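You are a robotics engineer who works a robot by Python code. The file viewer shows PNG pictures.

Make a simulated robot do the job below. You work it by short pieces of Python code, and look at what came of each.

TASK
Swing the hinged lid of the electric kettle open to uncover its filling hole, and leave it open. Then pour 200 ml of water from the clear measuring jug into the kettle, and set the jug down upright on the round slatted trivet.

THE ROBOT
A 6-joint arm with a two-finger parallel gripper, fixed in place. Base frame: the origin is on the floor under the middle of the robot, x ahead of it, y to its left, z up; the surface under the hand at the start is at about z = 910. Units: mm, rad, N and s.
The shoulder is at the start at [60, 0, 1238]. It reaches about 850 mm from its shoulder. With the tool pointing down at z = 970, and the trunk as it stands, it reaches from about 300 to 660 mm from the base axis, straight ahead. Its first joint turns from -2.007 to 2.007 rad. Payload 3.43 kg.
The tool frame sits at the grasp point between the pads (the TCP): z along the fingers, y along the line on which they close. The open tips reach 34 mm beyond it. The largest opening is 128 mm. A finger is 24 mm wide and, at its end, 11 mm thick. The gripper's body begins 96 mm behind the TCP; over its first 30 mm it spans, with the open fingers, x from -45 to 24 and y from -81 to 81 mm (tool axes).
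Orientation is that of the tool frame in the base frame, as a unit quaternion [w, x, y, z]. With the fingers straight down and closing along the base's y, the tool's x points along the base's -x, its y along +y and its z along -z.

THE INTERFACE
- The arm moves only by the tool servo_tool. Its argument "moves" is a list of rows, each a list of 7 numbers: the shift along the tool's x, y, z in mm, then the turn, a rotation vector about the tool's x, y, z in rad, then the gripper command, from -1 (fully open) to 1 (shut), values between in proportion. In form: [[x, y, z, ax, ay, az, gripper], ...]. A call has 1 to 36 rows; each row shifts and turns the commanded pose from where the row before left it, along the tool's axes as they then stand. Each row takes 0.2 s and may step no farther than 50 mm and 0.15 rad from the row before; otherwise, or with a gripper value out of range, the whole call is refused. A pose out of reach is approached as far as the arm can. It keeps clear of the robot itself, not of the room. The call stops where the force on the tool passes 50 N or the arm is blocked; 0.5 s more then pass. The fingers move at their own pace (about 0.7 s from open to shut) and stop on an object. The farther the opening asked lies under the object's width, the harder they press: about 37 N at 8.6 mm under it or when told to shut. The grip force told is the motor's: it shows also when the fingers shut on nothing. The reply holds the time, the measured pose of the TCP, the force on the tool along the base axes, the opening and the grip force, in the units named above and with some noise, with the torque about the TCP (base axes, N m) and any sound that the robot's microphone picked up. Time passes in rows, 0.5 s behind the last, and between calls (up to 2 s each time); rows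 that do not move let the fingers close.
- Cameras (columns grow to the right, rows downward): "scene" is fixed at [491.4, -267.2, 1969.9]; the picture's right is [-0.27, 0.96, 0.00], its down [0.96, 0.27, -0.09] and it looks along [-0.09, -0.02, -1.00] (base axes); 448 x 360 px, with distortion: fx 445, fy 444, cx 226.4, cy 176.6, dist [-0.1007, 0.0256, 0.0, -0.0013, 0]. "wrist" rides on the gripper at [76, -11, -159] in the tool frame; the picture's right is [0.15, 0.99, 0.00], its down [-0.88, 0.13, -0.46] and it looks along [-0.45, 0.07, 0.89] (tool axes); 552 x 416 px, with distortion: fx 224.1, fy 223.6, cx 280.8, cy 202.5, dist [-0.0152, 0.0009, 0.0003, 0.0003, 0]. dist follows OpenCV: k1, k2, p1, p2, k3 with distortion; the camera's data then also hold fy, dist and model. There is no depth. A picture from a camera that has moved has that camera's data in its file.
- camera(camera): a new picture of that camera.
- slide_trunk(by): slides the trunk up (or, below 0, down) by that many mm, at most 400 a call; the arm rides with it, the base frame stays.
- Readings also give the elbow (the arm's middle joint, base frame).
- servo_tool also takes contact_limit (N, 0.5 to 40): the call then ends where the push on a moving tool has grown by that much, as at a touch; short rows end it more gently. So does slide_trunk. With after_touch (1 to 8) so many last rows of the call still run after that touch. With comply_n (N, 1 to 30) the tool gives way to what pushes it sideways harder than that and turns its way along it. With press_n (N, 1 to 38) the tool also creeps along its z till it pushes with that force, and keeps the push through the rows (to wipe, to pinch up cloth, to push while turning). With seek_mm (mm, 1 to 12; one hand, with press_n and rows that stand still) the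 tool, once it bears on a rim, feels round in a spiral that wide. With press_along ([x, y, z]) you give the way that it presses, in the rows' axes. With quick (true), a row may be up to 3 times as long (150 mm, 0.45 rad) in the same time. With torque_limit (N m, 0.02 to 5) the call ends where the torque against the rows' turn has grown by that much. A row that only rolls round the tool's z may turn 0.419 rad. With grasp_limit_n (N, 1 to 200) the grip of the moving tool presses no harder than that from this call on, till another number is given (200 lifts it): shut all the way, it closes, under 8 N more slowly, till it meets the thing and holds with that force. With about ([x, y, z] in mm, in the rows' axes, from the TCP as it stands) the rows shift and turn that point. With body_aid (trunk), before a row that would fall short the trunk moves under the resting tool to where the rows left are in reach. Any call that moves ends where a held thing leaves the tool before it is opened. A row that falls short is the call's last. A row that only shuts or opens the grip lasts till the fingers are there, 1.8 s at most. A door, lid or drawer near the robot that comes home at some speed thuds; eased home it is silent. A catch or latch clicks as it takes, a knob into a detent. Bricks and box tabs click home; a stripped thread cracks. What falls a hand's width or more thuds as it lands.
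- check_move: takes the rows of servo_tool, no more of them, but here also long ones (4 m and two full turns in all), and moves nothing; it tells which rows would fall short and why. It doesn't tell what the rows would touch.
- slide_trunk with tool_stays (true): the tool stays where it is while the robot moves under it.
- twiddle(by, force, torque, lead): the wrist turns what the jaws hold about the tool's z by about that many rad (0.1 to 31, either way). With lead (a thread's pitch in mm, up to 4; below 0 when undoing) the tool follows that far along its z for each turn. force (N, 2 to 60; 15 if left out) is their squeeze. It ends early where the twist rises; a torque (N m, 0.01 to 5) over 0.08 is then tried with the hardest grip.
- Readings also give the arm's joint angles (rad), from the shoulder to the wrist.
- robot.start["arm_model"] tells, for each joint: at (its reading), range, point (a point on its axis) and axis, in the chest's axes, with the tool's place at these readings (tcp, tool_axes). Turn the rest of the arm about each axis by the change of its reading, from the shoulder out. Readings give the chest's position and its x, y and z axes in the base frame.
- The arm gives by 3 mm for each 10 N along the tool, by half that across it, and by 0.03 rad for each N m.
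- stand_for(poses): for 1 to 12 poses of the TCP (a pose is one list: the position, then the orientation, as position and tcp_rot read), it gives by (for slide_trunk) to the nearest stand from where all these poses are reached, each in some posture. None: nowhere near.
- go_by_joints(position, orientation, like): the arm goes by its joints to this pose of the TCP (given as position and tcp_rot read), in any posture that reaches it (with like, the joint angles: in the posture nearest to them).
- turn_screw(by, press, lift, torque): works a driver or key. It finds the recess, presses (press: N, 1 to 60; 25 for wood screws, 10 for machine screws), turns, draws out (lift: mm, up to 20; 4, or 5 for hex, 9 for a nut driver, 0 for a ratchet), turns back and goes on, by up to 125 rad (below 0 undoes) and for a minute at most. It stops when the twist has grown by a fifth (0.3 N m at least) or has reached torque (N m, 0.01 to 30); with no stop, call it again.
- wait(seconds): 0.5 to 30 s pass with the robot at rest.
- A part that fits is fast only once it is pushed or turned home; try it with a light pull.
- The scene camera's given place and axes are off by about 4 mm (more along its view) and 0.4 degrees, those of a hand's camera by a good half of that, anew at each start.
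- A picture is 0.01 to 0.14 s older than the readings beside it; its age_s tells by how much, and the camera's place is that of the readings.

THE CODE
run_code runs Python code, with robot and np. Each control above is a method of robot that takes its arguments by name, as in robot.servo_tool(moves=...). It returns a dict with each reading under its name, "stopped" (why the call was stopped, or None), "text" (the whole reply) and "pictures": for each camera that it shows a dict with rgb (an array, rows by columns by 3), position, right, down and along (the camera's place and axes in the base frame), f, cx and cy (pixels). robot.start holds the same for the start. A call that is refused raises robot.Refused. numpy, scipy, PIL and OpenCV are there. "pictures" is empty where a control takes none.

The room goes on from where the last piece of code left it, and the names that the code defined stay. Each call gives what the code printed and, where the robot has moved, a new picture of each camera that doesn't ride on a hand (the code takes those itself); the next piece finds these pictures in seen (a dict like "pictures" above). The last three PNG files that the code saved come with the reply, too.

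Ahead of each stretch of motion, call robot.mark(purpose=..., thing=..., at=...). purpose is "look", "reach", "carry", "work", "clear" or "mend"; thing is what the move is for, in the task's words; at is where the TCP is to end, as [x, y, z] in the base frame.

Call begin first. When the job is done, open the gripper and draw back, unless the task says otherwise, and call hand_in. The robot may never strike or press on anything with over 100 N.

Request:
begin()

```text
The code runs in /workdir/runs/start0.
time_s: 0.0
position: [340.2, -156.2, 1431.8]
tcp_rot: [0.0, 0.0, 1.0, 0.0]
contact_force: [0.7, -0.4, -0.1]
torque: [-0.01, 0.03, -0.01]
width: 127.8
finger_force: 0.0
joint angles: [0.504, 0.07, 0.0, 1.1, 0.0, 1.972, -0.504]
elbow: [108.3, -25.7, 1530.4]
trunk travel left (down, up): [-918.0, 72.0]
chest position: [-0.4, -0.8, 1237.4]
chest axes: [[1.0, 0.0, 0.0], [0.0, 1.0, 0.0], [0.0, 0.0, 1.0]]
at 0 s; pictures: scene
```

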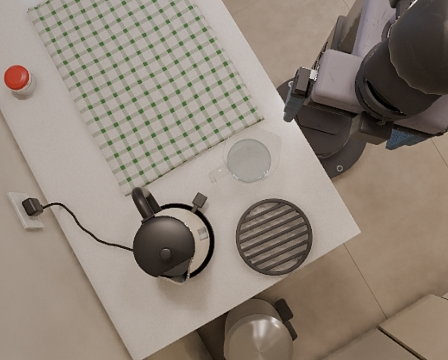

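```python
from PIL import Image
import cv2, json
s=robot.start
for k,v in s.items():
    if k not in('pictures',): print(k, v)
p=s['pictures']['scene']
print({k:v for k,v in p.items() if k!='rgb'})
w=robot.camera(camera='wrist')
pw=w['pictures']['wrist']
print({k:v for k,v in pw.items() if k!='rgb'})
Image.fromarray(p['rgb']).resize((1344,1080),Image.BICUBIC).save('s.png')
Image.fromarray(pw['rgb']).resize((1104,832),Image.BICUBIC).save('w.png')
Image.fromarray(p['rgb'][110:310,110:330]).resize((1320,1200),Image.BICUBIC).save('c.png')
```

```text
stopped None
text time_s: 0.0
position: [340.2, -156.2, 1431.8]
tcp_rot: [0.0, 0.0, 1.0, 0.0]
contact_force: [0.7, -0.4, -0.1]
torque: [-0.01, 0.03, -0.01]
width: 127.8
finger_force: 0.0
joint angles: [0.504, 0.07, 0.0, 1.1, 0.0, 1.972, -0.504]
elbow: [108.3, -25.7, 1530.4]
trunk travel left (down, up): [-918.0, 72.0]
chest position: [-0.4, -0.8, 1237.4]
chest axes: [[1.0, 0.0, 0.0], [0.0, 1.0, 0.0], [0.0, 0.0, 1.0]]
time_s 0.0
position [340.2, -156.2, 1431.8]
tcp_rot [0.0, 0.0, 1.0, 0.0]
contact_force [0.7, -0.4, -0.1]
torque [-0.01, 0.03, -0.01]
width 127.8
finger_force 0.0
joint angles [0.504, 0.07, 0.0, 1.1, 0.0, 1.972, -0.504]
elbow [108.3, -25.7, 1530.4]
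trunk travel left (down, up) [-918.0, 72.0]
chest position [-0.4, -0.8, 1237.4]
chest axes [[1.0, 0.0, 0.0], [0.0, 1.0, 0.0], [0.0, 0.0, 1.0]]
arm_model {'at': [0.50492, 0.07016, 0.0, 1.09938, -0.00017, 1.97187, -0.50527], 'range': [[-1.95477, 1.95477], [-0.31416, 2.70526], [0.0, 0.0], [0.03491, 2.56563], [-2.86234, 2.86234], [-2.00713, 2.00713], [-3.00197, 3.00197]], 'point': [[60.0, 0.0, -100.0], [60.0, 0.0, 0.0], [65.5, -3.0, 88.9], [108.8, -27.0, 293.8], [174.9, -63.5, 363.9], [341.0, -155.3, 444.3], [341.0, -155.3, 374.3]], 'axis': [[0.0, 0.0, -1.0], [0.4838, 0.8752, 0.0], [0.0, 0.0, 0.0], [0.4838, 0.8752, 0.0], [0.8057, -0.4454, 0.3905], [0.4838, 0.8752, -0.0001], [0.0, -0.0001, -1.0]], 'slides': [False, False, False, False, False, False, False], 'tcp': [340.9, -155.3, 193.3], 'tool_axes': [[-1.0, -0.0002, 0.0], [-0.0002, 1.0, -0.0001], [0.0, -0.0001, -1.0]]}
{'position': array([ 491.4, -267.2, 1969.9]), 'right': array([-0.2668,  0.9638,  0.    ]), 'down': array([ 0.9598,  0.2657, -0.0903]), 'along': array([-0.087 , -0.0241, -0.9959]), 'f': 445.0, 'cx': 226.4, 'cy': 176.6, 'fy': 444.0, 'dist': array([-0.1007,  0.0256,  0.    , -0.0013,  0.    ]), 'model': 'radial', 'age_s': 0.044}
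{'position': array([ 264.3, -167.8, 1590.8]), 'right': array([-0.1463,  0.9893, -0.    ]), 'down': array([0.8813, 0.1304, 0.4543]), 'along': array([ 0.4494,  0.0664, -0.8908]), 'f': 224.1, 'cx': 280.8, 'cy': 202.5, 'fy': 223.6, 'dist': array([-0.0152,  0.0009,  0.0003,  0.0003,  0.    ]), 'model': 'radial', 'age_s': 0.023}
at 0 s; pictures: s.png, w.png, c.png
```

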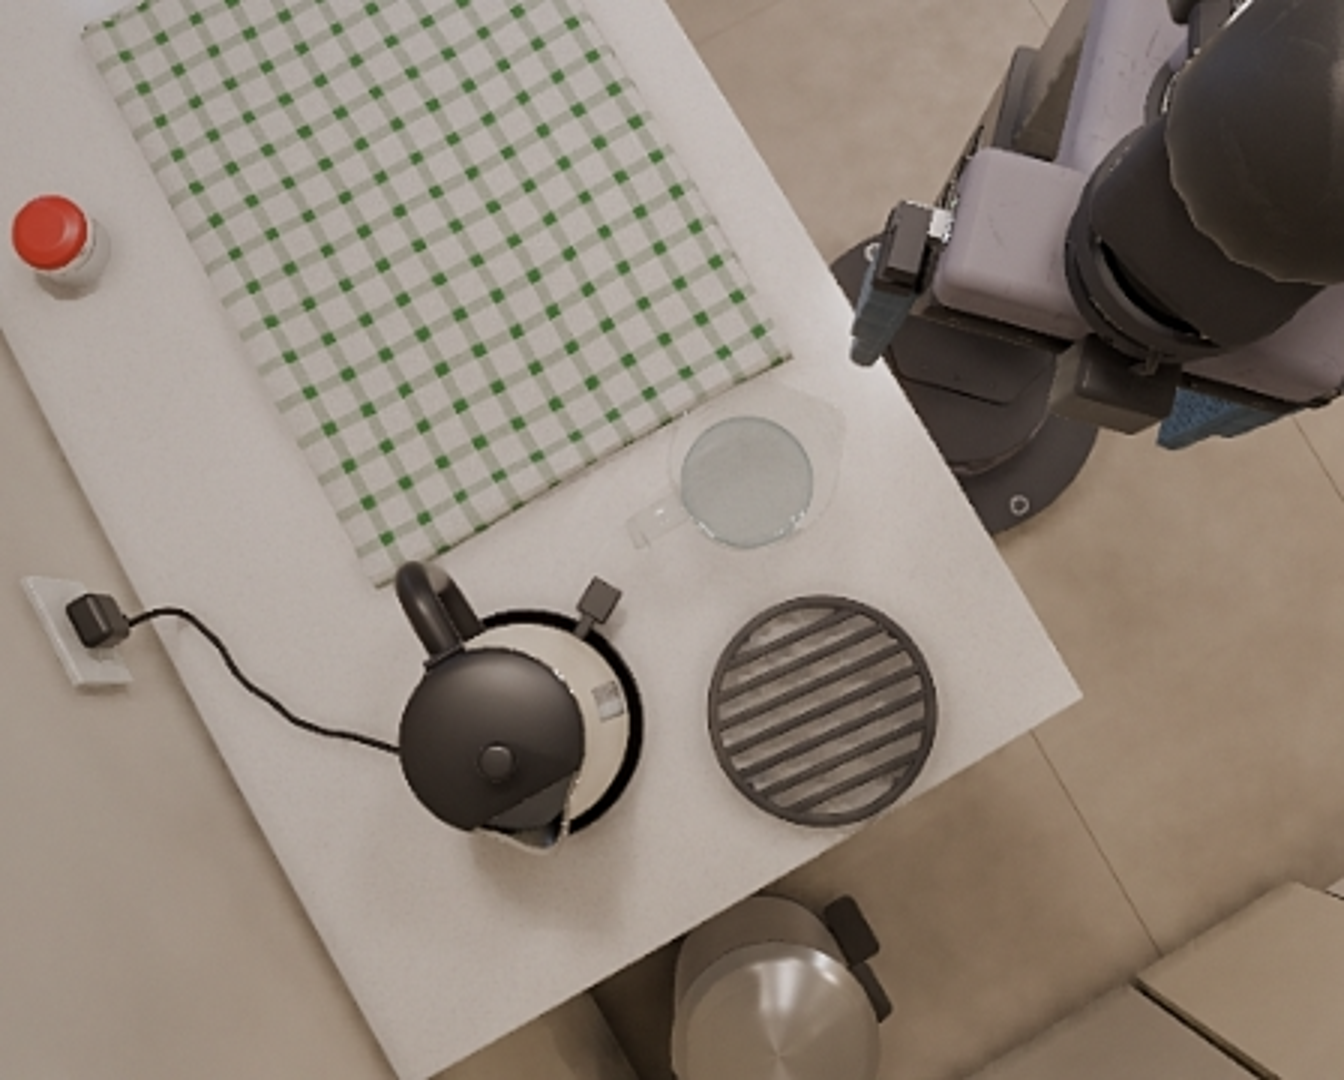

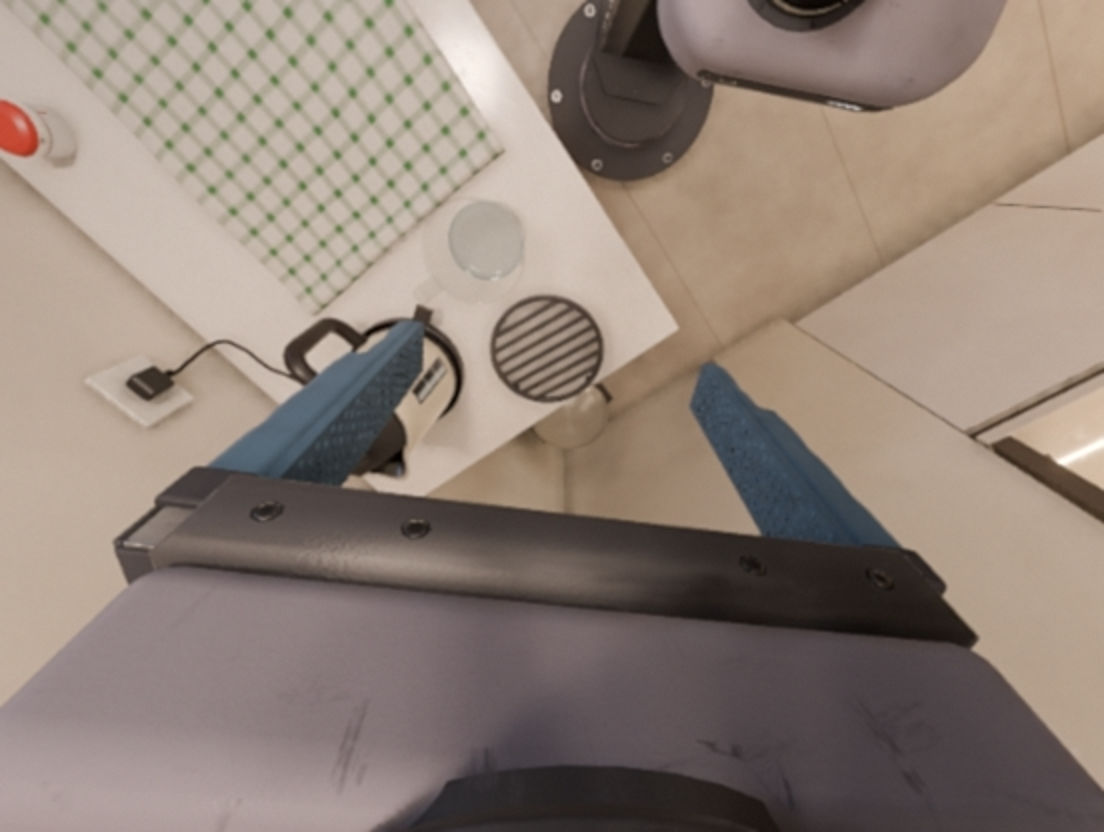

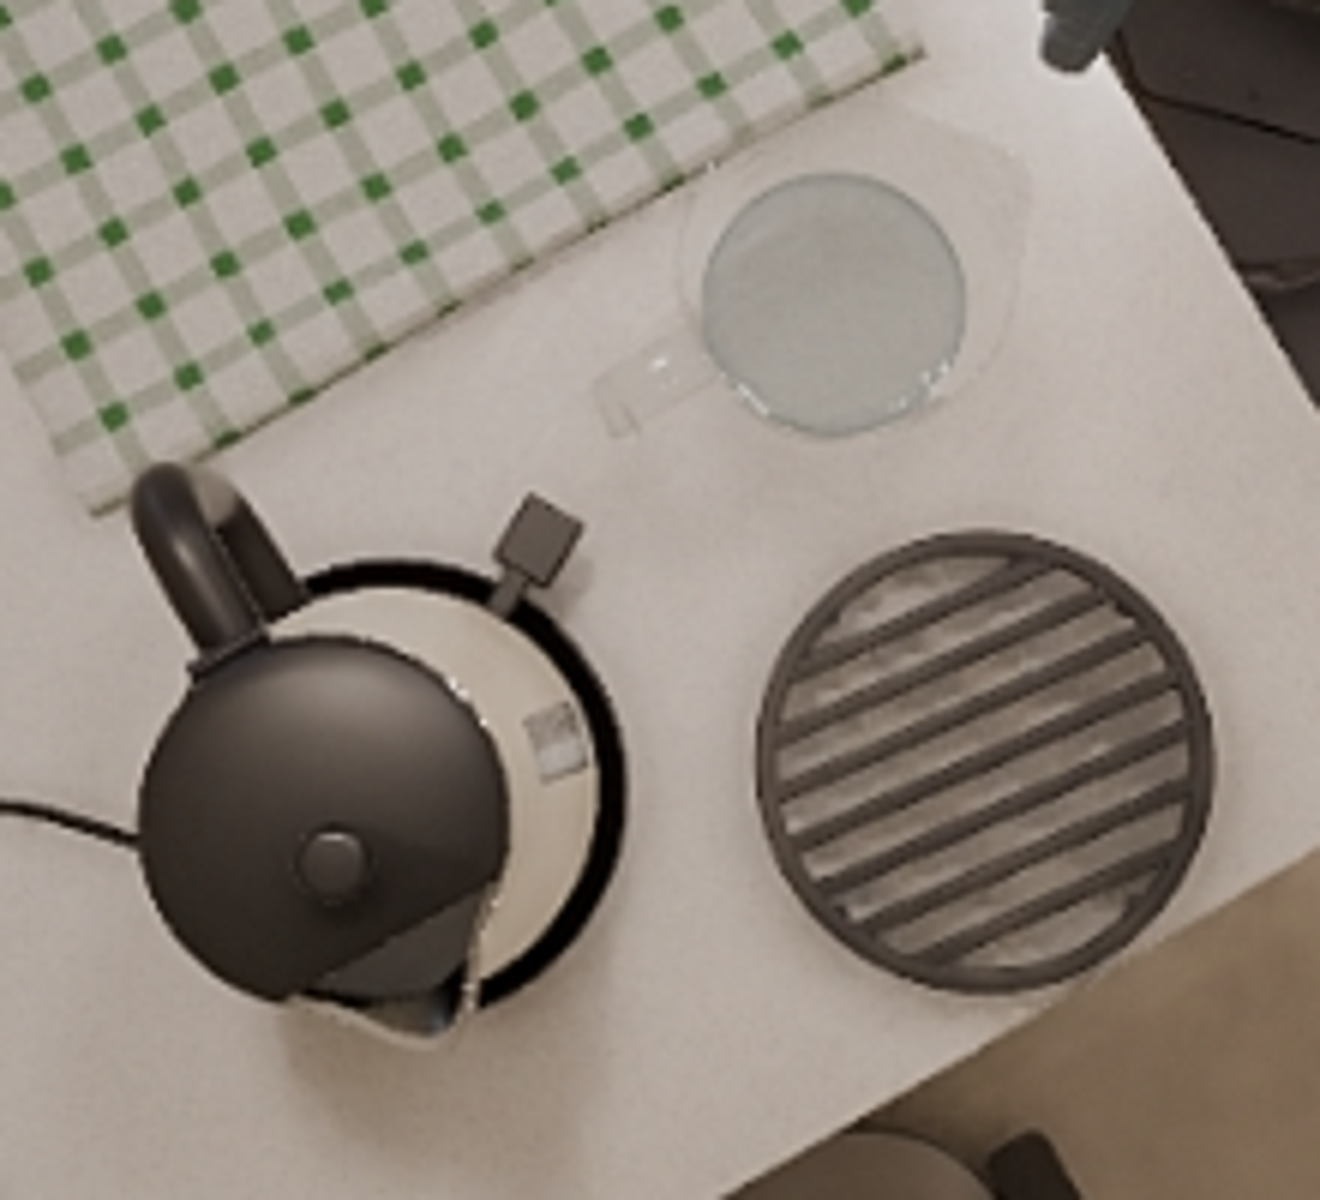

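```python
from scipy.spatial.transform import Rotation as Ro
from PIL import ImageDraw
np.set_printoptions(precision=2,suppress=True,linewidth=150)
def grab(cam,n=8):
    ps=[robot.camera(camera=cam)['pictures'][cam] for i in range(n)]
    p=dict(ps[-1]); p['rgbf']=np.mean([q['rgb'].astype(float) for q in ps],0); p['rgb']=p['rgbf'].round().astype(np.uint8)
    for k in('position','right','down','along'): p[k]=np.mean([np.array(q[k],float) for q in ps],0)
    return p
def Km(p): return np.array([[p['f'],0,p['cx']],[0,p.get('fy',p['f']),p['cy']],[0,0,1.]])
def Rm(p): return np.array([p['right'],p['down'],p['along']],float)
def ray(p,u,v):
    x=cv2.undistortPoints(np.array([[[u,v]]],float),Km(p),np.array(p['dist'],float))[0,0]
    d=Rm(p).T@np.array([x[0],x[1],1]); return d/np.linalg.norm(d)
def atz(p,u,v,z):
    d=ray(p,u,v); o=np.array(p['position'],float); return o+d*(z-o[2])/d[2]
def proj(p,P):
    P=np.atleast_2d(np.array(P,float)); c=(P-np.array(p['position']))@Rm(p).T
    return cv2.projectPoints(c,np.zeros(3),np.zeros(3),Km(p),np.array(p['dist'],float))[0][:,0]
def tri(*obs):
    A=np.zeros((3,3));b=np.zeros(3)
    for p,u,v in obs:
        d=ray(p,u,v);M=np.eye(3)-np.outer(d,d);A+=M;b+=M@np.array(p['position'])
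    X=np.linalg.solve(A,b)
    return X,[ (proj(p,X)[0]-[u,v]).round(1) for p,u,v in obs]
def crop(p,x0,y0,x1,y1,name,sc=None,lo=None,hi=None,pts=None,lines=None,grid=10,gamma=1):
    im=p.get('rgbf',p['rgb']).astype(float)[y0:y1,x0:x1]
    if lo is not None: im=(im-lo)/(hi-lo)*255
    im=255*(np.clip(im,0,255)/255)**gamma
    if sc is None: sc=int(1200/max(x1-x0,y1-y0))
    im=cv2.resize(im,None,fx=sc,fy=sc,interpolation=cv2.INTER_CUBIC)
    I=Image.fromarray(np.clip(im,0,255).astype(np.uint8)); D=ImageDraw.Draw(I)
    T=lambda u,v:((u-x0+.5)*sc,(v-y0+.5)*sc)
    if grid:
        for u in range((x0//grid+1)*grid,x1,grid):
            x,_=T(u,0); D.line([x,0,x,8],fill=(255,255,0)); D.text((x+2,8),str(u),fill=(255,0,0))
            for v in range((y0//grid+1)*grid,y1,grid):
                x,y=T(u,v); D.ellipse([x-1,y-1,x+1,y+1],fill=(0,200,255))
        for v in range((y0//grid+1)*grid,y1,grid):
            _,y=T(0,v); D.line([0,y,8,y],fill=(255,255,0)); D.text((10,y-4),str(v),fill=(255,0,0))
    if pts is not None:
        for u,v in pts:
            x,y=T(u,v); D.ellipse([x-2,y-2,x+2,y+2],fill=(255,0,0))
    if lines is not None:
        cols=[(255,0,0),(0,255,0),(0,100,255),(255,255,0),(255,0,255),(0,255,255)]
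        for i,L in enumerate(lines):
            D.line([T(u,v) for u,v in L],fill=cols[i%6])
    I.save(name)
S0=grab('scene',16); W0=grab('wrist',16)
crop(S0,200,118,292,195,'a.png',lo=130,hi=215)
crop(W0,195,88,275,165,'b.png',lo=140,hi=230)
crop(W0,130,140,250,250,'c.png',gamma=.7)
for n,(u,v) in dict(triv=(273.7,236.5),jug=(248.5,160.5),kbase=(176,241),corner=(360,231),corner2=(133,359)).items(): print(n,atz(S0,u,v,910))
print(tri((S0,360,231.3),(W0,338.5,163.5)))
print(tri((S0,273.7,236.5),(W0,273.5,174)))
```

```text
triv [ 506.59 -146.63  910.  ]
jug [ 347.17 -252.09  910.  ]
kbase [ 578.53 -366.88  910.  ]
corner [439.71  50.25 910.  ]
corner2 [ 873.46 -389.11  910.  ]
(array([441.31,  41.47, 925.3 ]), [array([-1.8, -0.4]), array([1.4, 0.3])])
(array([ 505.39, -151.92,  924.74]), [array([-1.4, -0.8]), array([1.1, 0.5])])
at 0 s; pictures: a.png, b.png, c.png
```

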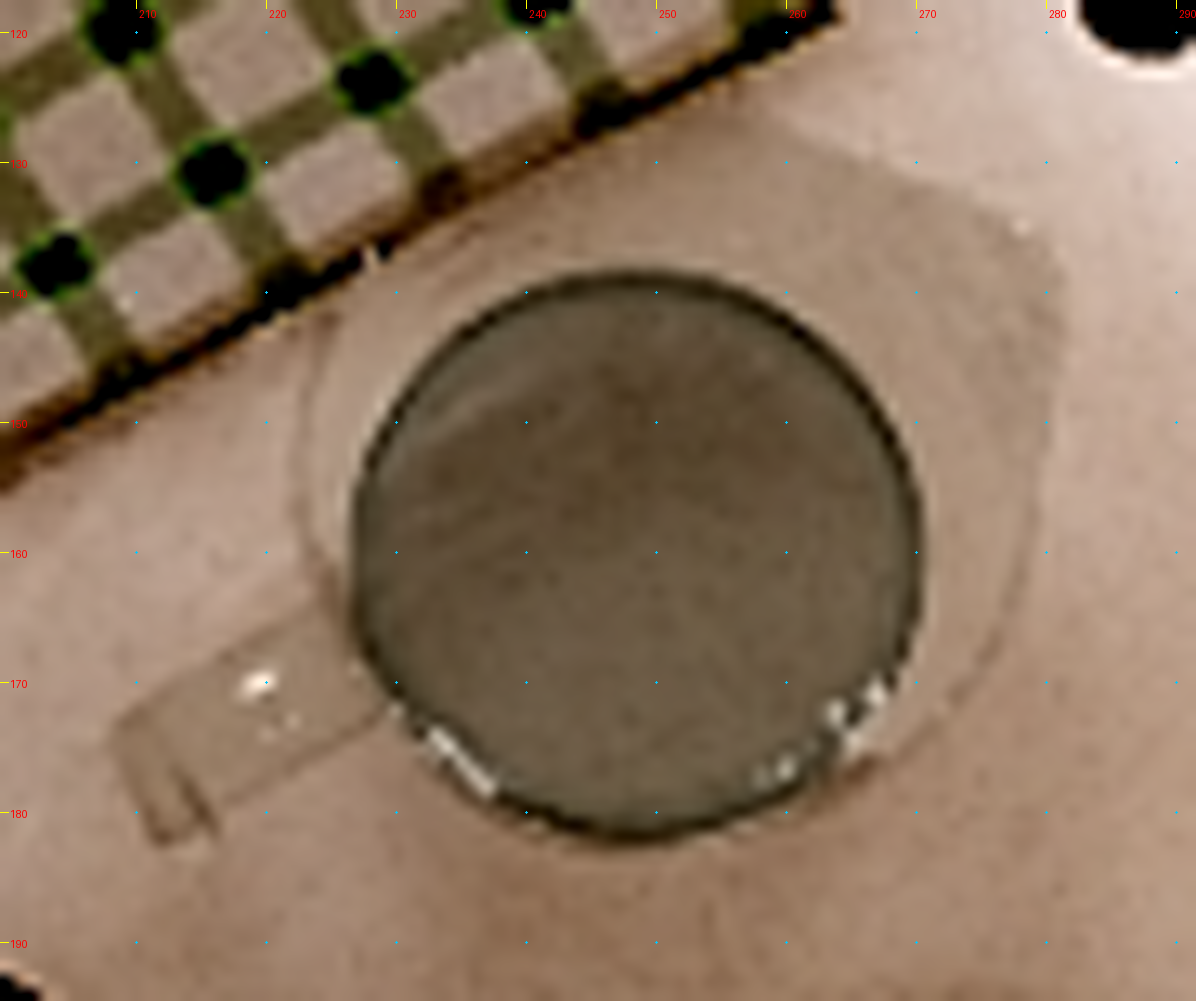

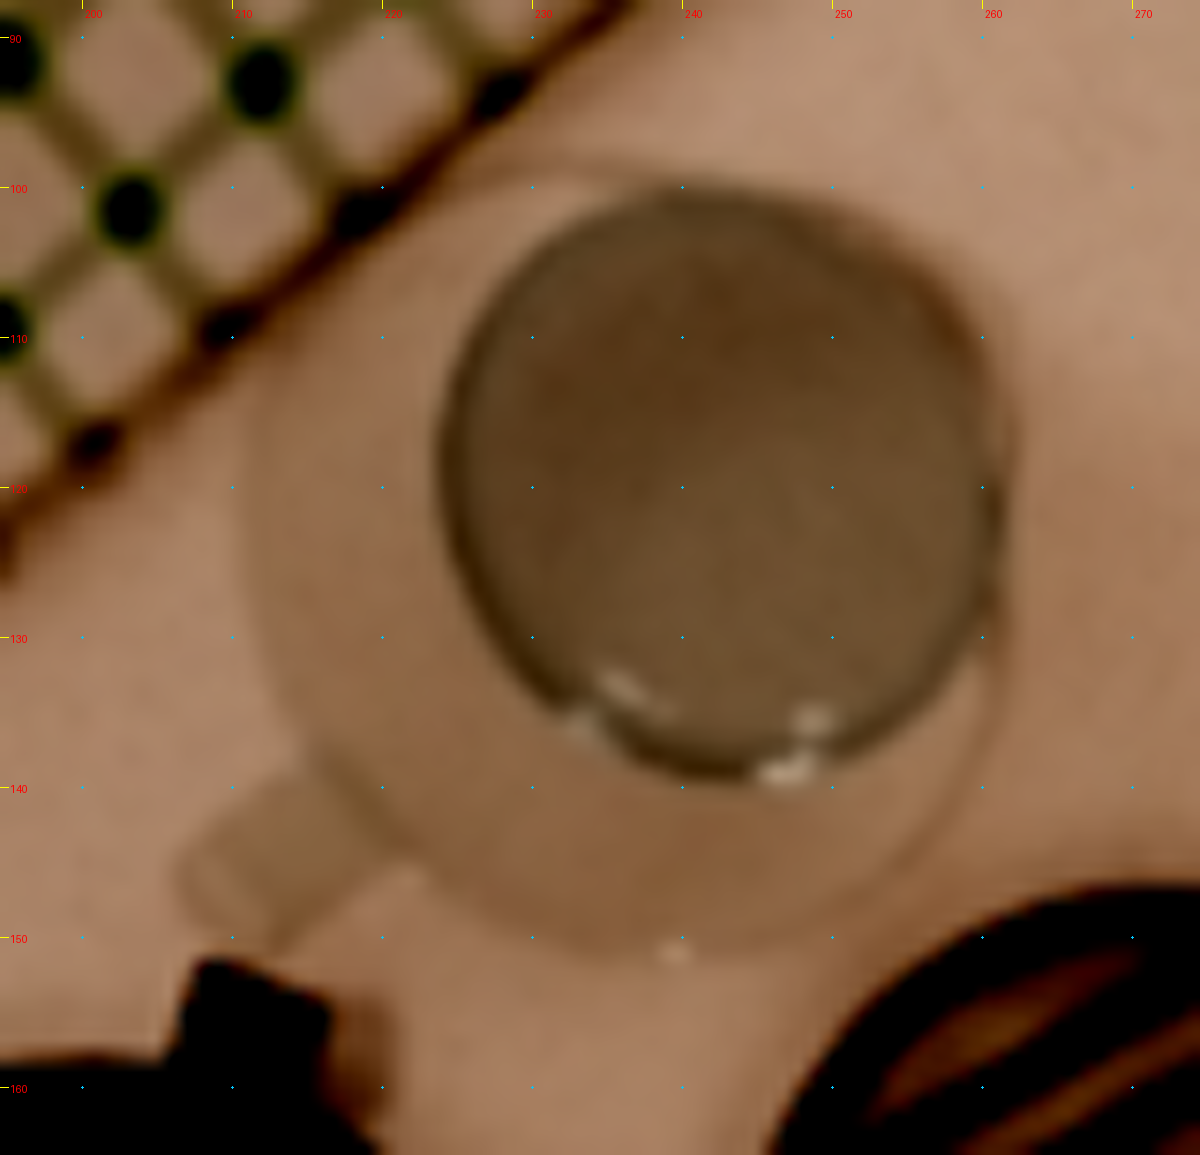

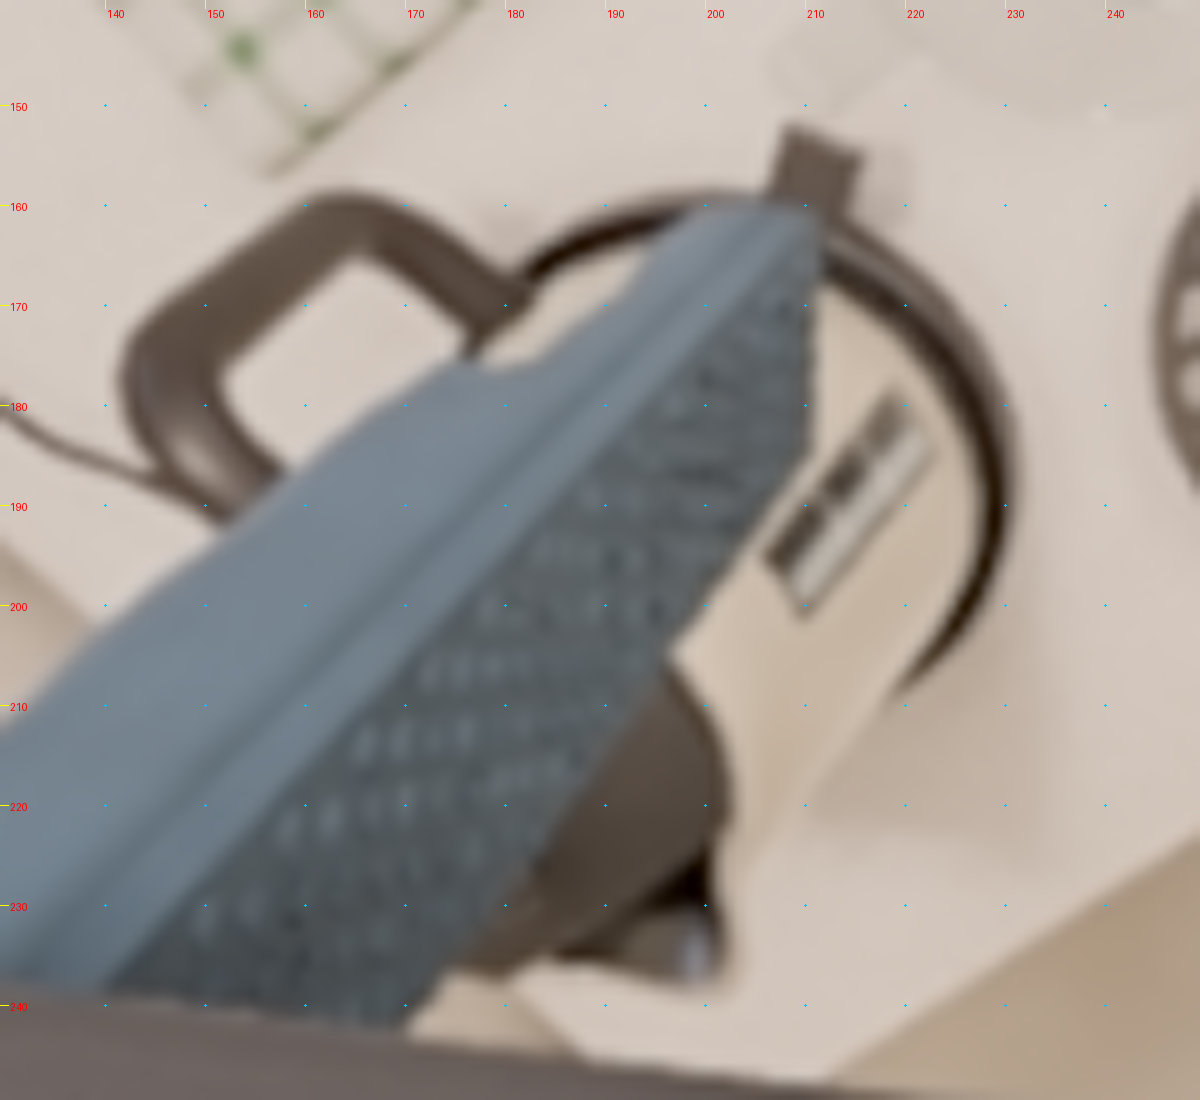

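```python
r=robot.camera(camera='scene'); print(r['text']); print(r.keys())
crop(S0,120,180,225,292,'a.png',gamma=.55)
am=s['arm_model']
AX=np.array(am['axis']);PT=np.array(am['point']);AT=np.array(am['at']);RG=np.array(am['range'])
def fk(q,chest=np.array([-0.4,-0.8,1237.4]),full=False):
    R=np.eye(3);t=np.zeros(3);pts=[]
    for i in range(7):
        pts.append(R@PT[i]+t+chest)
        if i==2: continue
        Ri=Ro.from_rotvec(AX[i]/np.linalg.norm(AX[i])*(q[i]-AT[i])).as_matrix()
        t=t+R@(PT[i]-Ri@PT[i]);R=R@Ri
    P=R@np.array(am['tcp'])+t+chest; RR=R@np.array(am['tool_axes']).T
    return (P,RR,pts) if full else (P,RR)
print(fk(s['joint angles']))
P,R,pts=fk([0,0,0,0,0,0,0],chest=np.zeros(3),full=True);print(P,R,np.array(pts))
# edges of table
for uv in [(360,231.3),(222,0),(133,359),(0,111),(32,207)]: print(uv,atz(S0,*uv,910))
```

```text
taken
dict_keys(['stopped', 'text', 'taken', 'pictures'])
(array([ 340.55, -155.75, 1430.59]), array([[-1.,  0., -0.],
       [ 0.,  1.,  0.],
       [ 0.,  0., -1.]]))
[ 60.24   0.07 850.98] [[ 1. -0.  0.]
 [ 0.  1.  0.]
 [-0. -0.  1.]] [[  60.      0.   -100.  ]
 [  60.      0.      0.  ]
 [  60.02    0.04   89.12]
 [  95.04   -0.02  296.99]
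 [  60.      0.01  393.88]
 [  60.11    0.03  599.98]
 [  60.12    0.04  669.98]]
(360, 231.3) [440.41  50.43 910.  ]
(222, 0) [ -30.31 -422.91  910.  ]
(133, 359) [ 873.46 -389.11  910.  ]
(0, 111) [ 390.68 -879.65  910.  ]
(32, 207) [ 595.65 -726.35  910.  ]
at 0 s; pictures: a.png
```

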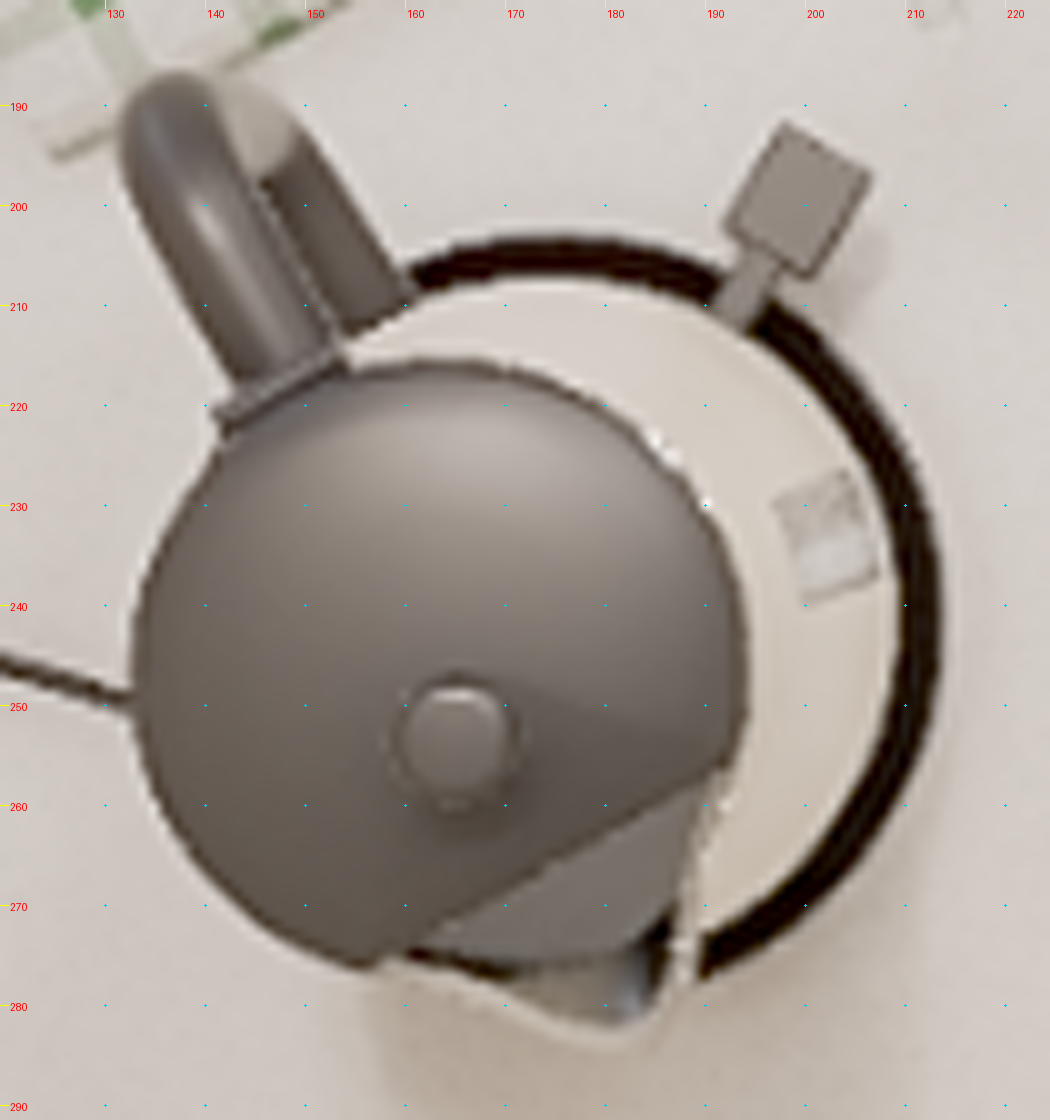

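```python
from scipy import ndimage as ni
from scipy.optimize import least_squares
def greens(p,th=12):
    im=p['rgbf']; g=im[...,1]-im[...,0]*1.0
    g=ni.gaussian_filter(g,.6)
    lab,n=ni.label(g>th); out=[]
    for i in range(1,n+1):
        m=lab==i
        if m.sum()<2: continue
        ys,xs=np.nonzero(m)
        if xs.min()<2 or ys.min()<2 or xs.max()>im.shape[1]-3 or ys.max()>im.shape[0]-3: continue
        w=g[m]-th+1; out.append([(xs*w).sum()/w.sum(),(ys*w).sum()/w.sum()])
    return np.array(out)
gs=greens(S0,8); gw=greens(W0,3); print(len(gs),len(gw))
Ps=np.array([atz(S0,*g,913) for g in gs]);Pw=np.array([atz(W0,*g,913) for g in gw])
D=np.linalg.norm(Ps[:,None]-Pw[None],axis=2); j=D.argmin(1); ok=D.min(1)<15
print(ok.sum()); 
for a,b in list(zip(Ps[ok],Pw[j[ok]]))[::6]: print(a,(b-a)[:2])
def circ(c,r,n=90,a0=0,a1=2*np.pi):
    a=np.linspace(a0,a1,n); return np.c_[c[0]+r*np.cos(a),c[1]+r*np.sin(a),np.full(n,c[2])]
def fitc(p,uv,z):
    P=np.array([atz(p,u,v,z) for u,v in uv])[:,:2]
    r=least_squares(lambda x:np.linalg.norm(P-x[:2],axis=1)-x[2],[*P.mean(0),50]); return r.x,np.abs(r.fun).max()
base_s=[(160.5,206),(175,203),(190,206),(200,212.3),(210,226),(213.6,241),(210,257.5),(200,271.5),(190,277.3)]
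lid_s=[(163,215.2),(180,220.4),(190,231),(194.3,246),(157,276.4),(140,266),(132.7,246),(137,230)]
for z in(910,925,940): print('base',z,fitc(S0,base_s,z))
for z in(1080,1100,1120,1140): print('lid',z,fitc(S0,lid_s,z),atz(S0,165,253.5,z+25),atz(S0,147.5,217.5,z),atz(S0,183,283.5,z))
print('spout',tri((S0,183,283.5),(W0,201.5,238)))
print('switch',tri((S0,198,191.5),(W0,208,151.5)),tri((S0,206.8,197),(W0,216.3,154.5)))
```

```text
143 101
99
[ 182.18 -804.2   913.  ] [-3.19 -6.05]
[ 134.4  -513.44  913.  ] [ 0.02 -3.  ]
[ 182.06 -609.01  913.  ] [-1.05 -3.86]
[ 182.27 -561.36  913.  ] [-0.43 -3.69]
[ 154.74 -394.66  913.  ] [ 1.88 -2.79]
[ 229.86 -608.81  913.  ] [-1.35 -4.51]
[ 252.94 -633.5   913.  ] [-1.32 -4.74]
[ 275.51 -658.4   913.  ] [-1.51 -5.37]
[ 277.25 -609.63  913.  ] [-1.19 -4.99]
[ 228.44 -371.28  913.  ] [ 1.68 -3.95]
[ 253.38 -394.77  913.  ] [ 1.63 -4.23]
[ 278.63 -417.3   913.  ] [ 1.28 -4.53]
[ 323.67 -513.47  913.  ] [ 0.03 -5.27]
[ 370.17 -611.83  913.  ] [-0.05 -7.2 ]
[ 323.55 -370.14  913.  ] [ 2.74 -6.14]
[ 395.91 -538.58  913.  ] [-0.06 -6.32]
[ 443.54 -539.85  913.  ] [-0.54 -6.46]
base 910 (array([ 580.86, -369.19,   91.64]), np.float64(0.5747341120873131))
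base 925 (array([ 579.59, -367.75,   90.34]), np.float64(0.5666003146307759))
base 940 (array([ 578.33, -366.31,   89.04]), np.float64(0.5584665179964361))
lid 1080 (array([ 581.01, -372.59,   61.23]), np.float64(0.5432051206382695)) [ 591.4  -362.44 1105.  ] [ 534.99 -418.71 1080.  ] [ 641.59 -314.62 1080.  ]
lid 1100 (array([ 579.  , -370.22,   59.85]), np.float64(0.5309968925376509)) [ 589.09 -360.24 1125.  ] [ 534.01 -415.31 1100.  ] [ 638.21 -313.56 1100.  ]
lid 1120 (array([ 576.99, -367.86,   58.47]), np.float64(0.5187886640811357)) [ 586.77 -358.04 1145.  ] [ 533.03 -411.9  1120.  ] [ 634.83 -312.49 1120.  ]
lid 1140 (array([ 574.97, -365.49,   57.1 ]), np.float64(0.5065804361257946)) [ 584.46 -355.84 1165.  ] [ 532.05 -408.5  1140.  ] [ 631.46 -311.42 1140.  ]
spout (array([ 633.03, -315.61, 1122.2 ]), [array([-1.5, -1.2]), array([1.2, 0.6])])
switch (array([ 452.14, -346.46,  962.15]), [array([-0.7, -0.7]), array([0.6, 0.5])]) (array([ 458.77, -324.12,  957.61]), [array([-0.7, -0.7]), array([0.6, 0.4])])
at 0 s; pictures: none, as the robot has not moved
```

```python
rad=np.radians;deg=np.degrees
def dirv(a): return np.array([np.cos(rad(a)),np.sin(rad(a)),0.])
EZ=np.array([0,0,1.])
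def toolR(yaw,pitch,camtop):
    z=dirv(yaw)*np.cos(rad(pitch))-EZ*np.sin(rad(pitch))
    x=dirv(yaw)*np.sin(rad(pitch))+EZ*np.cos(rad(pitch))
    if not camtop:x=-x
    return np.c_[x,np.cross(z,x),z]
def rot(ax,a): return Ro.from_rotvec(np.array(ax)/np.linalg.norm(ax)*rad(a)).as_matrix()
def q2R(q): return Ro.from_quat([q[1],q[2],q[3],q[0]]).as_matrix()
def R2q(R): q=Ro.from_matrix(R).as_quat(); return [q[3],q[0],q[1],q[2]]
IDX=[0,1,3,4,5,6]
def ik(P,R,q0,chest=np.array([-0.4,-0.8,1237.4])):
    def f(x):
        q=np.zeros(7);q[IDX]=x;p,r=fk(q,chest)
        return np.r_[(p-P)/200,Ro.from_matrix(r.T@R).as_rotvec()]
    r=least_squares(f,np.array(q0)[IDX]);q=np.zeros(7);q[IDX]=r.x
    m=np.min(np.minimum(q-RG[:,0],RG[:,1]-q)[IDX])
    return q,np.linalg.norm(r.fun),m
last=s; LOG=[]
def pose(r=None):
    r=r or last; return np.array(r['position'],float),q2R(r['tcp_rot'])
def gcmd(w): return float(np.clip(1-2*w/128,-1,1))
def rows_of(path,start=None):
    P,R=start or pose(); rows=[]
    for p,r,g in path:
        rows.append([*map(float,R.T@(p-P)),*map(float,Ro.from_matrix(R.T@r).as_rotvec()),float(g)]);P,R=p,r
    return rows
def ease(t,k=1): return (1-k)*t+k*(t*t*(3-2*t))
def seg(P0,R0,P1,R1,g0,g1=None,n=None,v=35,w=.11,k=.6):
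    g1=g0 if g1 is None else g1
    rv=Ro.from_matrix(R0.T@R1).as_rotvec()
    n=n or int(np.ceil(max(np.linalg.norm(P1-P0)/v,np.linalg.norm(rv)/w,1)))
    return [(P0+(P1-P0)*t,R0@Ro.from_rotvec(rv*t).as_matrix(),g0+(g1-g0)*t) for t in ease(np.arange(1,n+1)/n,k)]
def go(path,start=None,show=True,**kw):
    global last
    last=robot.servo_tool(moves=rows_of(path,start),**kw);LOG.append(last)
    if show: print(last['text'])
    return last
def chk(path,q0=None,every=1,chest=None):
    q=np.array(q0 if q0 is not None else last['joint angles'])
    chest=np.array(last['chest position']) if chest is None else chest
    for i,(p,r,g) in enumerate(path):
        q,e,m=ik(p,r,q,chest)
        if i%every==0 or i==len(path)-1 or e>1e-3 or m<.03: print(i,p.round(),q,round(e,3),round(m,2))
    return q
knob=np.array([588,-362,1135.]);hinge=np.array([534,-416,1105.])
Rk=toolR(-46,45,False)
Pk=knob-Rk[:,2]*24
p1=seg(*pose(),Pk-Rk[:,2]*75,Rk,-1,gcmd(56))
q=chk(p1,every=3)
sw=[(hinge+rot(dirv(-46),a)@(Pk-hinge),rot(dirv(-46),a)@Rk,1) for a in range(0,121,10)]
q=chk(sw,q,every=2)
Rj=toolR(-133,20,True)
q=chk(seg(*sw[10][:2],np.array([450,-150,1050.]),Rj,-1),q,every=4)
q=chk([(np.array([355,-255,985.]),Rj,0)],q)
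Rp=toolR(-60,20,True)
q=chk(seg(np.array([355,-255,1100.]),Rj,np.array([665,-320,1110.]),Rp,1),q,every=3)
q=chk([(np.array([665,-320,1110.+a]),rot(dirv(-60),a)@Rp,1) for a in range(0,91,15)],q)
```

```text
0 [ 350. -164. 1420.] [ 0.51  0.06  0.    1.15  0.    1.89 -0.48] 0.0 0.12
3 [ 405. -207. 1358.] [ 0.54  0.02  0.    1.45  0.    1.41 -0.29] 0.0 0.33
6 [ 474. -261. 1279.] [ 0.52  0.08  0.    1.72 -0.1   0.81  0.05] 0.0 0.4
9 [ 529. -304. 1216.] [ 0.48  0.26  0.    1.81 -0.54  0.4   0.7 ] 0.0 0.58
10 [ 539. -312. 1205.] [ 0.47  0.31  0.    1.81 -0.72  0.35  0.93] 0.0 0.62
0 [ 576. -350. 1152.] [ 0.51  0.54  0.    1.64 -0.81  0.28  1.  ] 0.0 0.85
2 [ 561. -364. 1175.] [ 0.69  0.47  0.    1.71  0.9   0.21 -0.56] 0.0 0.79
4 [ 542. -383. 1190.] [ 0.88  0.49  0.    1.73  1.52  0.53 -1.04] 0.0 0.81
6 [ 519. -405. 1195.] [ 1.04  0.6   0.    1.71  1.71  0.88 -1.06] 0.0 0.86
8 [ 498. -426. 1188.] [ 1.15  0.78  0.    1.64  1.84  1.19 -1.  ] 0.0 0.81
10 [ 478. -444. 1172.] [ 1.2   0.99  0.    1.54  1.97  1.45 -0.89] 0.0 0.55
12 [ 465. -458. 1148.] [ 1.2   1.22  0.    1.42  2.14  1.68 -0.73] 0.0 0.33
0 [ 478. -439. 1170.] [ 1.19  0.99  0.    1.61  2.03  1.47 -0.93] 0.0 0.53
4 [ 474. -402. 1155.] [ 1.04  1.    0.    1.91  2.48  1.69 -1.1 ] 0.0 0.31
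7 [ 471. -364. 1139.] [ 0.76  1.09  0.    2.04  3.06  1.96 -1.  ] 0.0 -0.2
8 [ 469. -350. 1133.] [ 0.63  1.12  0.    2.05  3.32  2.01 -0.9 ] 0.0 -0.46
9 [ 468. -335. 1127.] [ 0.5   1.14  0.    2.03  3.59  2.01 -0.79] 0.0 -0.73
10 [ 466. -320. 1121.] [ 0.37  1.16  0.    1.99  3.85  1.98 -0.7 ] 0.0 -0.99
11 [ 465. -305. 1114.] [ 0.26  1.17  0.    1.92  4.09  1.93 -0.64] 0.0 -1.23
12 [ 463. -289. 1108.] [ 0.16  1.18  0.    1.85  4.3   1.87 -0.62] 0.0 -1.43
13 [ 462. -274. 1102.] [ 0.09  1.18  0.    1.76  4.48  1.83 -0.62] 0.0 -1.61
14 [ 461. -259. 1095.] [ 0.04  1.19  0.    1.66  4.63  1.8  -0.63] 0.0 -1.77
15 [ 459. -245. 1089.] [-0.    1.2   0.    1.56  4.78  1.79 -0.65] 0.0 -1.91
16 [ 458. -230. 1083.] [-0.03  1.21  0.    1.46  4.9   1.79 -0.67] 0.0 -2.04
17 [ 456. -217. 1078.] [-0.04  1.22  0.    1.37  5.02  1.8  -0.68] 0.0 -2.15
18 [ 455. -204. 1072.] [-0.05  1.23  0.    1.28  5.12  1.82 -0.68] 0.0 -2.26
19 [ 454. -192. 1067.] [-0.06  1.24  0.    1.2   5.21  1.84 -0.68] 0.0 -2.35
20 [ 453. -181. 1063.] [-0.06  1.25  0.    1.14  5.29  1.85 -0.67] 0.0 -2.43
21 [ 452. -171. 1059.] [-0.05  1.25  0.    1.08  5.36  1.87 -0.66] 0.0 -2.5
22 [ 451. -163. 1055.] [-0.05  1.25  0.    1.04  5.42  1.88 -0.65] 0.0 -2.56
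23 [ 451. -156. 1052.] [-0.05  1.25  0.    1.01  5.48  1.88 -0.63] 0.0 -2.61
24 [ 450. -150. 1050.] [-0.04  1.25  0.    0.99  5.52  1.89 -0.62] 0.0 -2.65
0 [ 355. -255.  985.] [ 0.18  1.17  0.    1.47  5.37  1.52 -0.42] 0.0 -2.51
0 [ 369. -258. 1100.] [ 0.16  0.87  0.    1.6   5.34  1.6  -0.57] 0.0 -2.47
1 [ 389. -262. 1101.] [ 0.14  0.88  0.    1.58  5.29  1.57 -0.6 ] 0.0 -2.42
2 [ 415. -268. 1102.] [ 0.13  0.89  0.    1.56  5.22  1.53 -0.64] 0.0 -2.36
3 [ 445. -274. 1103.] [ 0.11  0.89  0.    1.54  5.14  1.47 -0.68] 0.0 -2.28
4 [ 477. -281. 1104.] [ 0.11  0.89  0.    1.53  5.05  1.4  -0.72] 0.0 -2.19
5 [ 510. -288. 1105.] [ 0.11  0.9   0.    1.52  4.95  1.31 -0.75] 0.0 -2.09
6 [ 543. -294. 1106.] [ 0.12  0.9   0.    1.52  4.85  1.22 -0.78] 0.0 -1.99
7 [ 575. -301. 1107.] [ 0.14  0.9   0.    1.5   4.74  1.12 -0.79] 0.0 -1.88
8 [ 605. -307. 1108.] [ 0.16  0.91  0.    1.49  4.64  1.02 -0.81] 0.0 -1.78
9 [ 631. -313. 1109.] [ 0.19  0.92  0.    1.46  4.55  0.93 -0.81] 0.0 -1.68
10 [ 651. -317. 1110.] [ 0.21  0.93  0.    1.43  4.47  0.85 -0.81] 0.0 -1.61
11 [ 665. -320. 1110.] [ 0.23  0.94  0.    1.41  4.42  0.8  -0.81] 0.0 -1.55
0 [ 665. -320. 1110.] [ 0.23  0.94  0.    1.41  4.42  0.8  -0.81] 0.0 -1.55
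1 [ 665. -320. 1125.] [ 0.26  0.87  0.    1.51  4.26  0.73 -0.44] 0.0 -1.39
2 [ 665. -320. 1140.] [ 0.29  0.82  0.    1.59  4.06  0.71 -0.04] 0.0 -1.2
3 [ 665. -320. 1155.] [0.32 0.78 0.   1.65 3.87 0.73 0.35] 0.0 -1.01
4 [ 665. -320. 1170.] [0.34 0.77 0.   1.69 3.71 0.79 0.72] 0.0 -0.85
5 [ 665. -320. 1185.] [0.36 0.77 0.   1.72 3.6  0.88 1.05] 0.0 -0.74
6 [ 665. -320. 1200.] [0.36 0.78 0.   1.72 3.55 0.98 1.33] 0.0 -0.69
at 0 s; pictures: none, as the robot has not moved
```

```python
for dz in(0,-100):
  ch=np.array([-0.4,-0.8,1237.4+dz])
  for pit in(55,62):
    print('dz',dz,'pit',pit)
    Rk=toolR(-46,pit,False);Pk=knob-Rk[:,2]*24
    sw=[(hinge+rot(dirv(-46),a)@(Pk-hinge),rot(dirv(-46),a)@Rk,1) for a in range(0,121,10)]
    q=chk(sw,[.5,.5,0,1.6,-.3,.5,.5],every=2,chest=ch)
  print('jug')
  for pit in (20,30):
    q=chk([(np.array([355,-255,985.]),toolR(-133,pit,True),0)],[.18,1.17,0,1.47,-.9,1.5,-.4],chest=ch)
    Rp=toolR(-60,pit,True)
    q=chk([(np.array([665,-320,1110.+a]),rot(dirv(-60),a)@Rp,1) for a in range(0,91,15)],q,every=2,chest=ch)
```

```text
dz 0 pit 55
0 [ 578. -352. 1155.] [ 0.53  0.61  0.    1.41 -0.3   0.55  0.48] 0.0 0.92
2 [ 563. -367. 1178.] [ 0.72  0.54  0.    1.49  0.5   0.51 -0.17] 0.0 0.86
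4 [ 543. -387. 1192.] [ 0.92  0.57  0.    1.51  1.1   0.72 -0.63] 0.0 0.89
6 [ 520. -408. 1196.] [ 1.07  0.7   0.    1.48  1.42  1.01 -0.79] 0.0 0.88
8 [ 498. -430. 1189.] [ 1.18  0.89  0.    1.4   1.62  1.3  -0.81] 0.0 0.71
10 [ 479. -448. 1172.] [ 1.23  1.12  0.    1.27  1.81  1.55 -0.74] 0.0 0.46
12 [ 465. -462. 1146.] [ 1.22  1.38  0.    1.1   2.03  1.75 -0.6 ] 0.0 0.26
dz 0 pit 62
0 [ 580. -354. 1156.] [ 0.55  0.69  0.    1.21 -0.17  0.77  0.35] 0.0 1.01
2 [ 564. -369. 1179.] [ 0.74  0.62  0.    1.29  0.42  0.74 -0.09] 0.0 0.94
4 [ 544. -389. 1193.] [ 0.93  0.66  0.    1.32  0.93  0.89 -0.46] 0.0 0.97
6 [ 521. -411. 1197.] [ 1.09  0.79  0.    1.28  1.26  1.14 -0.63] 0.0 0.87
8 [ 499. -433. 1189.] [ 1.19  0.99  0.    1.18  1.5   1.39 -0.67] 0.0 0.61
10 [ 479. -451. 1171.] [ 1.23  1.24  0.    1.02  1.73  1.62 -0.61] 0.0 0.39
12 [ 466. -464. 1146.] [ 1.22  1.53  0.    0.78  2.    1.78 -0.46] 0.0 0.22
jug
0 [ 355. -255.  985.] [ 0.18  1.17  0.    1.47 -0.91  1.52 -0.42] 0.0 0.49
0 [ 665. -320. 1110.] [ 0.23  0.94  0.    1.41 -1.87  0.8  -0.81] 0.0 0.99
2 [ 665. -320. 1140.] [ 0.29  0.82  0.    1.59 -2.22  0.71 -0.04] 0.0 0.64
4 [ 665. -320. 1170.] [ 0.34  0.77  0.    1.69 -2.58  0.79  0.72] 0.0 0.29
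6 [ 665. -320. 1200.] [ 0.36  0.78  0.    1.72 -2.74  0.98  1.33] 0.0 0.13
0 [ 355. -255.  985.] [ 0.21  1.04  0.    1.58 -0.87  1.35 -0.45] 0.0 0.65
0 [ 665. -320. 1110.] [ 0.26  0.9   0.    1.34 -1.55  0.66 -1.14] 0.0 1.21
2 [ 665. -320. 1140.] [ 0.35  0.75  0.    1.58 -2.18  0.46 -0.13] 0.0 0.68
4 [ 665. -320. 1170.] [ 0.43  0.71  0.    1.73 -2.89  0.62  0.94] 0.0 -0.02
5 [ 665. -320. 1185.] [ 0.45  0.73  0.    1.76 -3.02  0.79  1.27] 0.0 -0.16
6 [ 665. -320. 1200.] [ 0.46  0.76  0.    1.77 -3.07  0.96  1.53] 0.0 -0.21
dz -100 pit 55
0 [ 578. -352. 1155.] [ 0.53  0.54  0.    1.2  -0.21  0.83  0.36] 0.0 0.85
2 [ 563. -367. 1178.] [0.72 0.47 0.   1.26 0.34 0.78 0.02] 0.0 0.79
4 [ 543. -387. 1192.] [ 0.92  0.48  0.    1.31  0.87  0.88 -0.3 ] 0.0 0.8
6 [ 520. -408. 1196.] [ 1.07  0.57  0.    1.35  1.27  1.07 -0.5 ] 0.0 0.88
8 [ 498. -430. 1189.] [ 1.18  0.72  0.    1.35  1.56  1.29 -0.58] 0.0 0.72
10 [ 479. -448. 1172.] [ 1.23  0.9   0.    1.33  1.8   1.51 -0.58] 0.0 0.5
12 [ 465. -462. 1146.] [ 1.22  1.1   0.    1.29  2.05  1.71 -0.52] 0.0 0.3
dz -100 pit 62
0 [ 580. -354. 1156.] [ 0.55  0.66  0.    0.93 -0.13  1.08  0.29] 0.0 0.89
2 [ 564. -369. 1179.] [0.74 0.59 0.   1.02 0.32 1.02 0.05] 0.0 0.91
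4 [ 544. -389. 1193.] [ 0.93  0.6   0.    1.08  0.78  1.09 -0.19] 0.0 0.92
6 [ 521. -411. 1197.] [ 1.09  0.69  0.    1.12  1.16  1.23 -0.37] 0.0 0.78
8 [ 499. -433. 1189.] [ 1.19  0.84  0.    1.12  1.47  1.41 -0.46] 0.0 0.59
10 [ 479. -451. 1171.] [ 1.23  1.02  0.    1.1   1.73  1.6  -0.47] 0.0 0.41
12 [ 466. -464. 1146.] [ 1.22  1.23  0.    1.05  2.    1.77 -0.43] 0.0 0.24
jug
0 [ 355. -255.  985.] [ 0.18  0.9   0.    1.6  -0.91  1.6  -0.52] 0.0 0.41
0 [ 665. -320. 1110.] [ 0.23  0.75  0.    1.4  -1.66  0.76 -1.09] 0.0 1.06
2 [ 665. -320. 1140.] [ 0.29  0.62  0.    1.56 -1.96  0.6  -0.37] 0.0 0.9
4 [ 665. -320. 1170.] [ 0.34  0.56  0.    1.66 -2.4   0.6   0.5 ] 0.0 0.46
6 [ 665. -320. 1200.] [ 0.36  0.57  0.    1.71 -2.65  0.77  1.2 ] 0.0 0.21
0 [ 355. -255.  985.] [ 0.21  0.79  0.    1.67 -0.84  1.47 -0.58] 0.0 0.54
0 [ 665. -320. 1110.] [ 0.26  0.73  0.    1.28 -1.27  0.7  -1.49] 0.0 1.05
2 [ 665. -320. 1140.] [ 0.35  0.57  0.    1.51 -1.66  0.37 -0.7 ] 0.0 0.89
4 [ 665. -320. 1170.] [ 0.43  0.51  0.    1.68 -2.74  0.39  0.77] 0.0 0.12
5 [ 665. -320. 1185.] [ 0.45  0.52  0.    1.73 -2.98  0.55  1.22] 0.0 -0.12
6 [ 665. -320. 1200.] [ 0.46  0.54  0.    1.75 -3.05  0.72  1.5 ] 0.0 -0.19
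at 0 s; pictures: none, as the robot has not moved
```

```python
Rk=toolR(-46,58,False);Pk=knob-Rk[:,2]*24
p1=seg(*pose(),Pk-Rk[:,2]*65,Rk,-1,gcmd(60),v=32)
print(robot.check_move(moves=rows_of(p1))['text'])
robot.mark(purpose='reach',thing='knob of the kettle lid',at=[float(x) for x in Pk])
go(p1)
W1=grab('wrist',12);S1=grab('scene',8)
crop(W1,0,0,552,416,'a.png',sc=2,grid=50)
crop(W1,180,90,380,270,'b.png',gamma=.6)
```

```text
every row is in reach
time_s: 2.9
position: [555.7, -327.3, 1209.1]
tcp_rot: [0.256, 0.376, 0.884, -0.106]
contact_force: [0.9, 0.1, -0.1]
torque: [-0.01, -0.02, -0.01]
width: 59.9
finger_force: 0.1
joint angles: [0.524, 0.473, 0.0, 1.426, -0.222, 0.712, 0.412]
elbow: [203.8, -81.8, 1485.5]
joints allow a turn about the tool's z of: [2.618, -3.316]
trunk travel left (down, up): [-918.0, 72.0]
chest position: [-0.4, -0.9, 1237.4]
chest axes: [[1.0, 0.0, 0.0], [0.0, 1.0, 0.0001], [0.0, -0.0001, 1.0]]
at 3 s; pictures: scene, a.png, b.png
```

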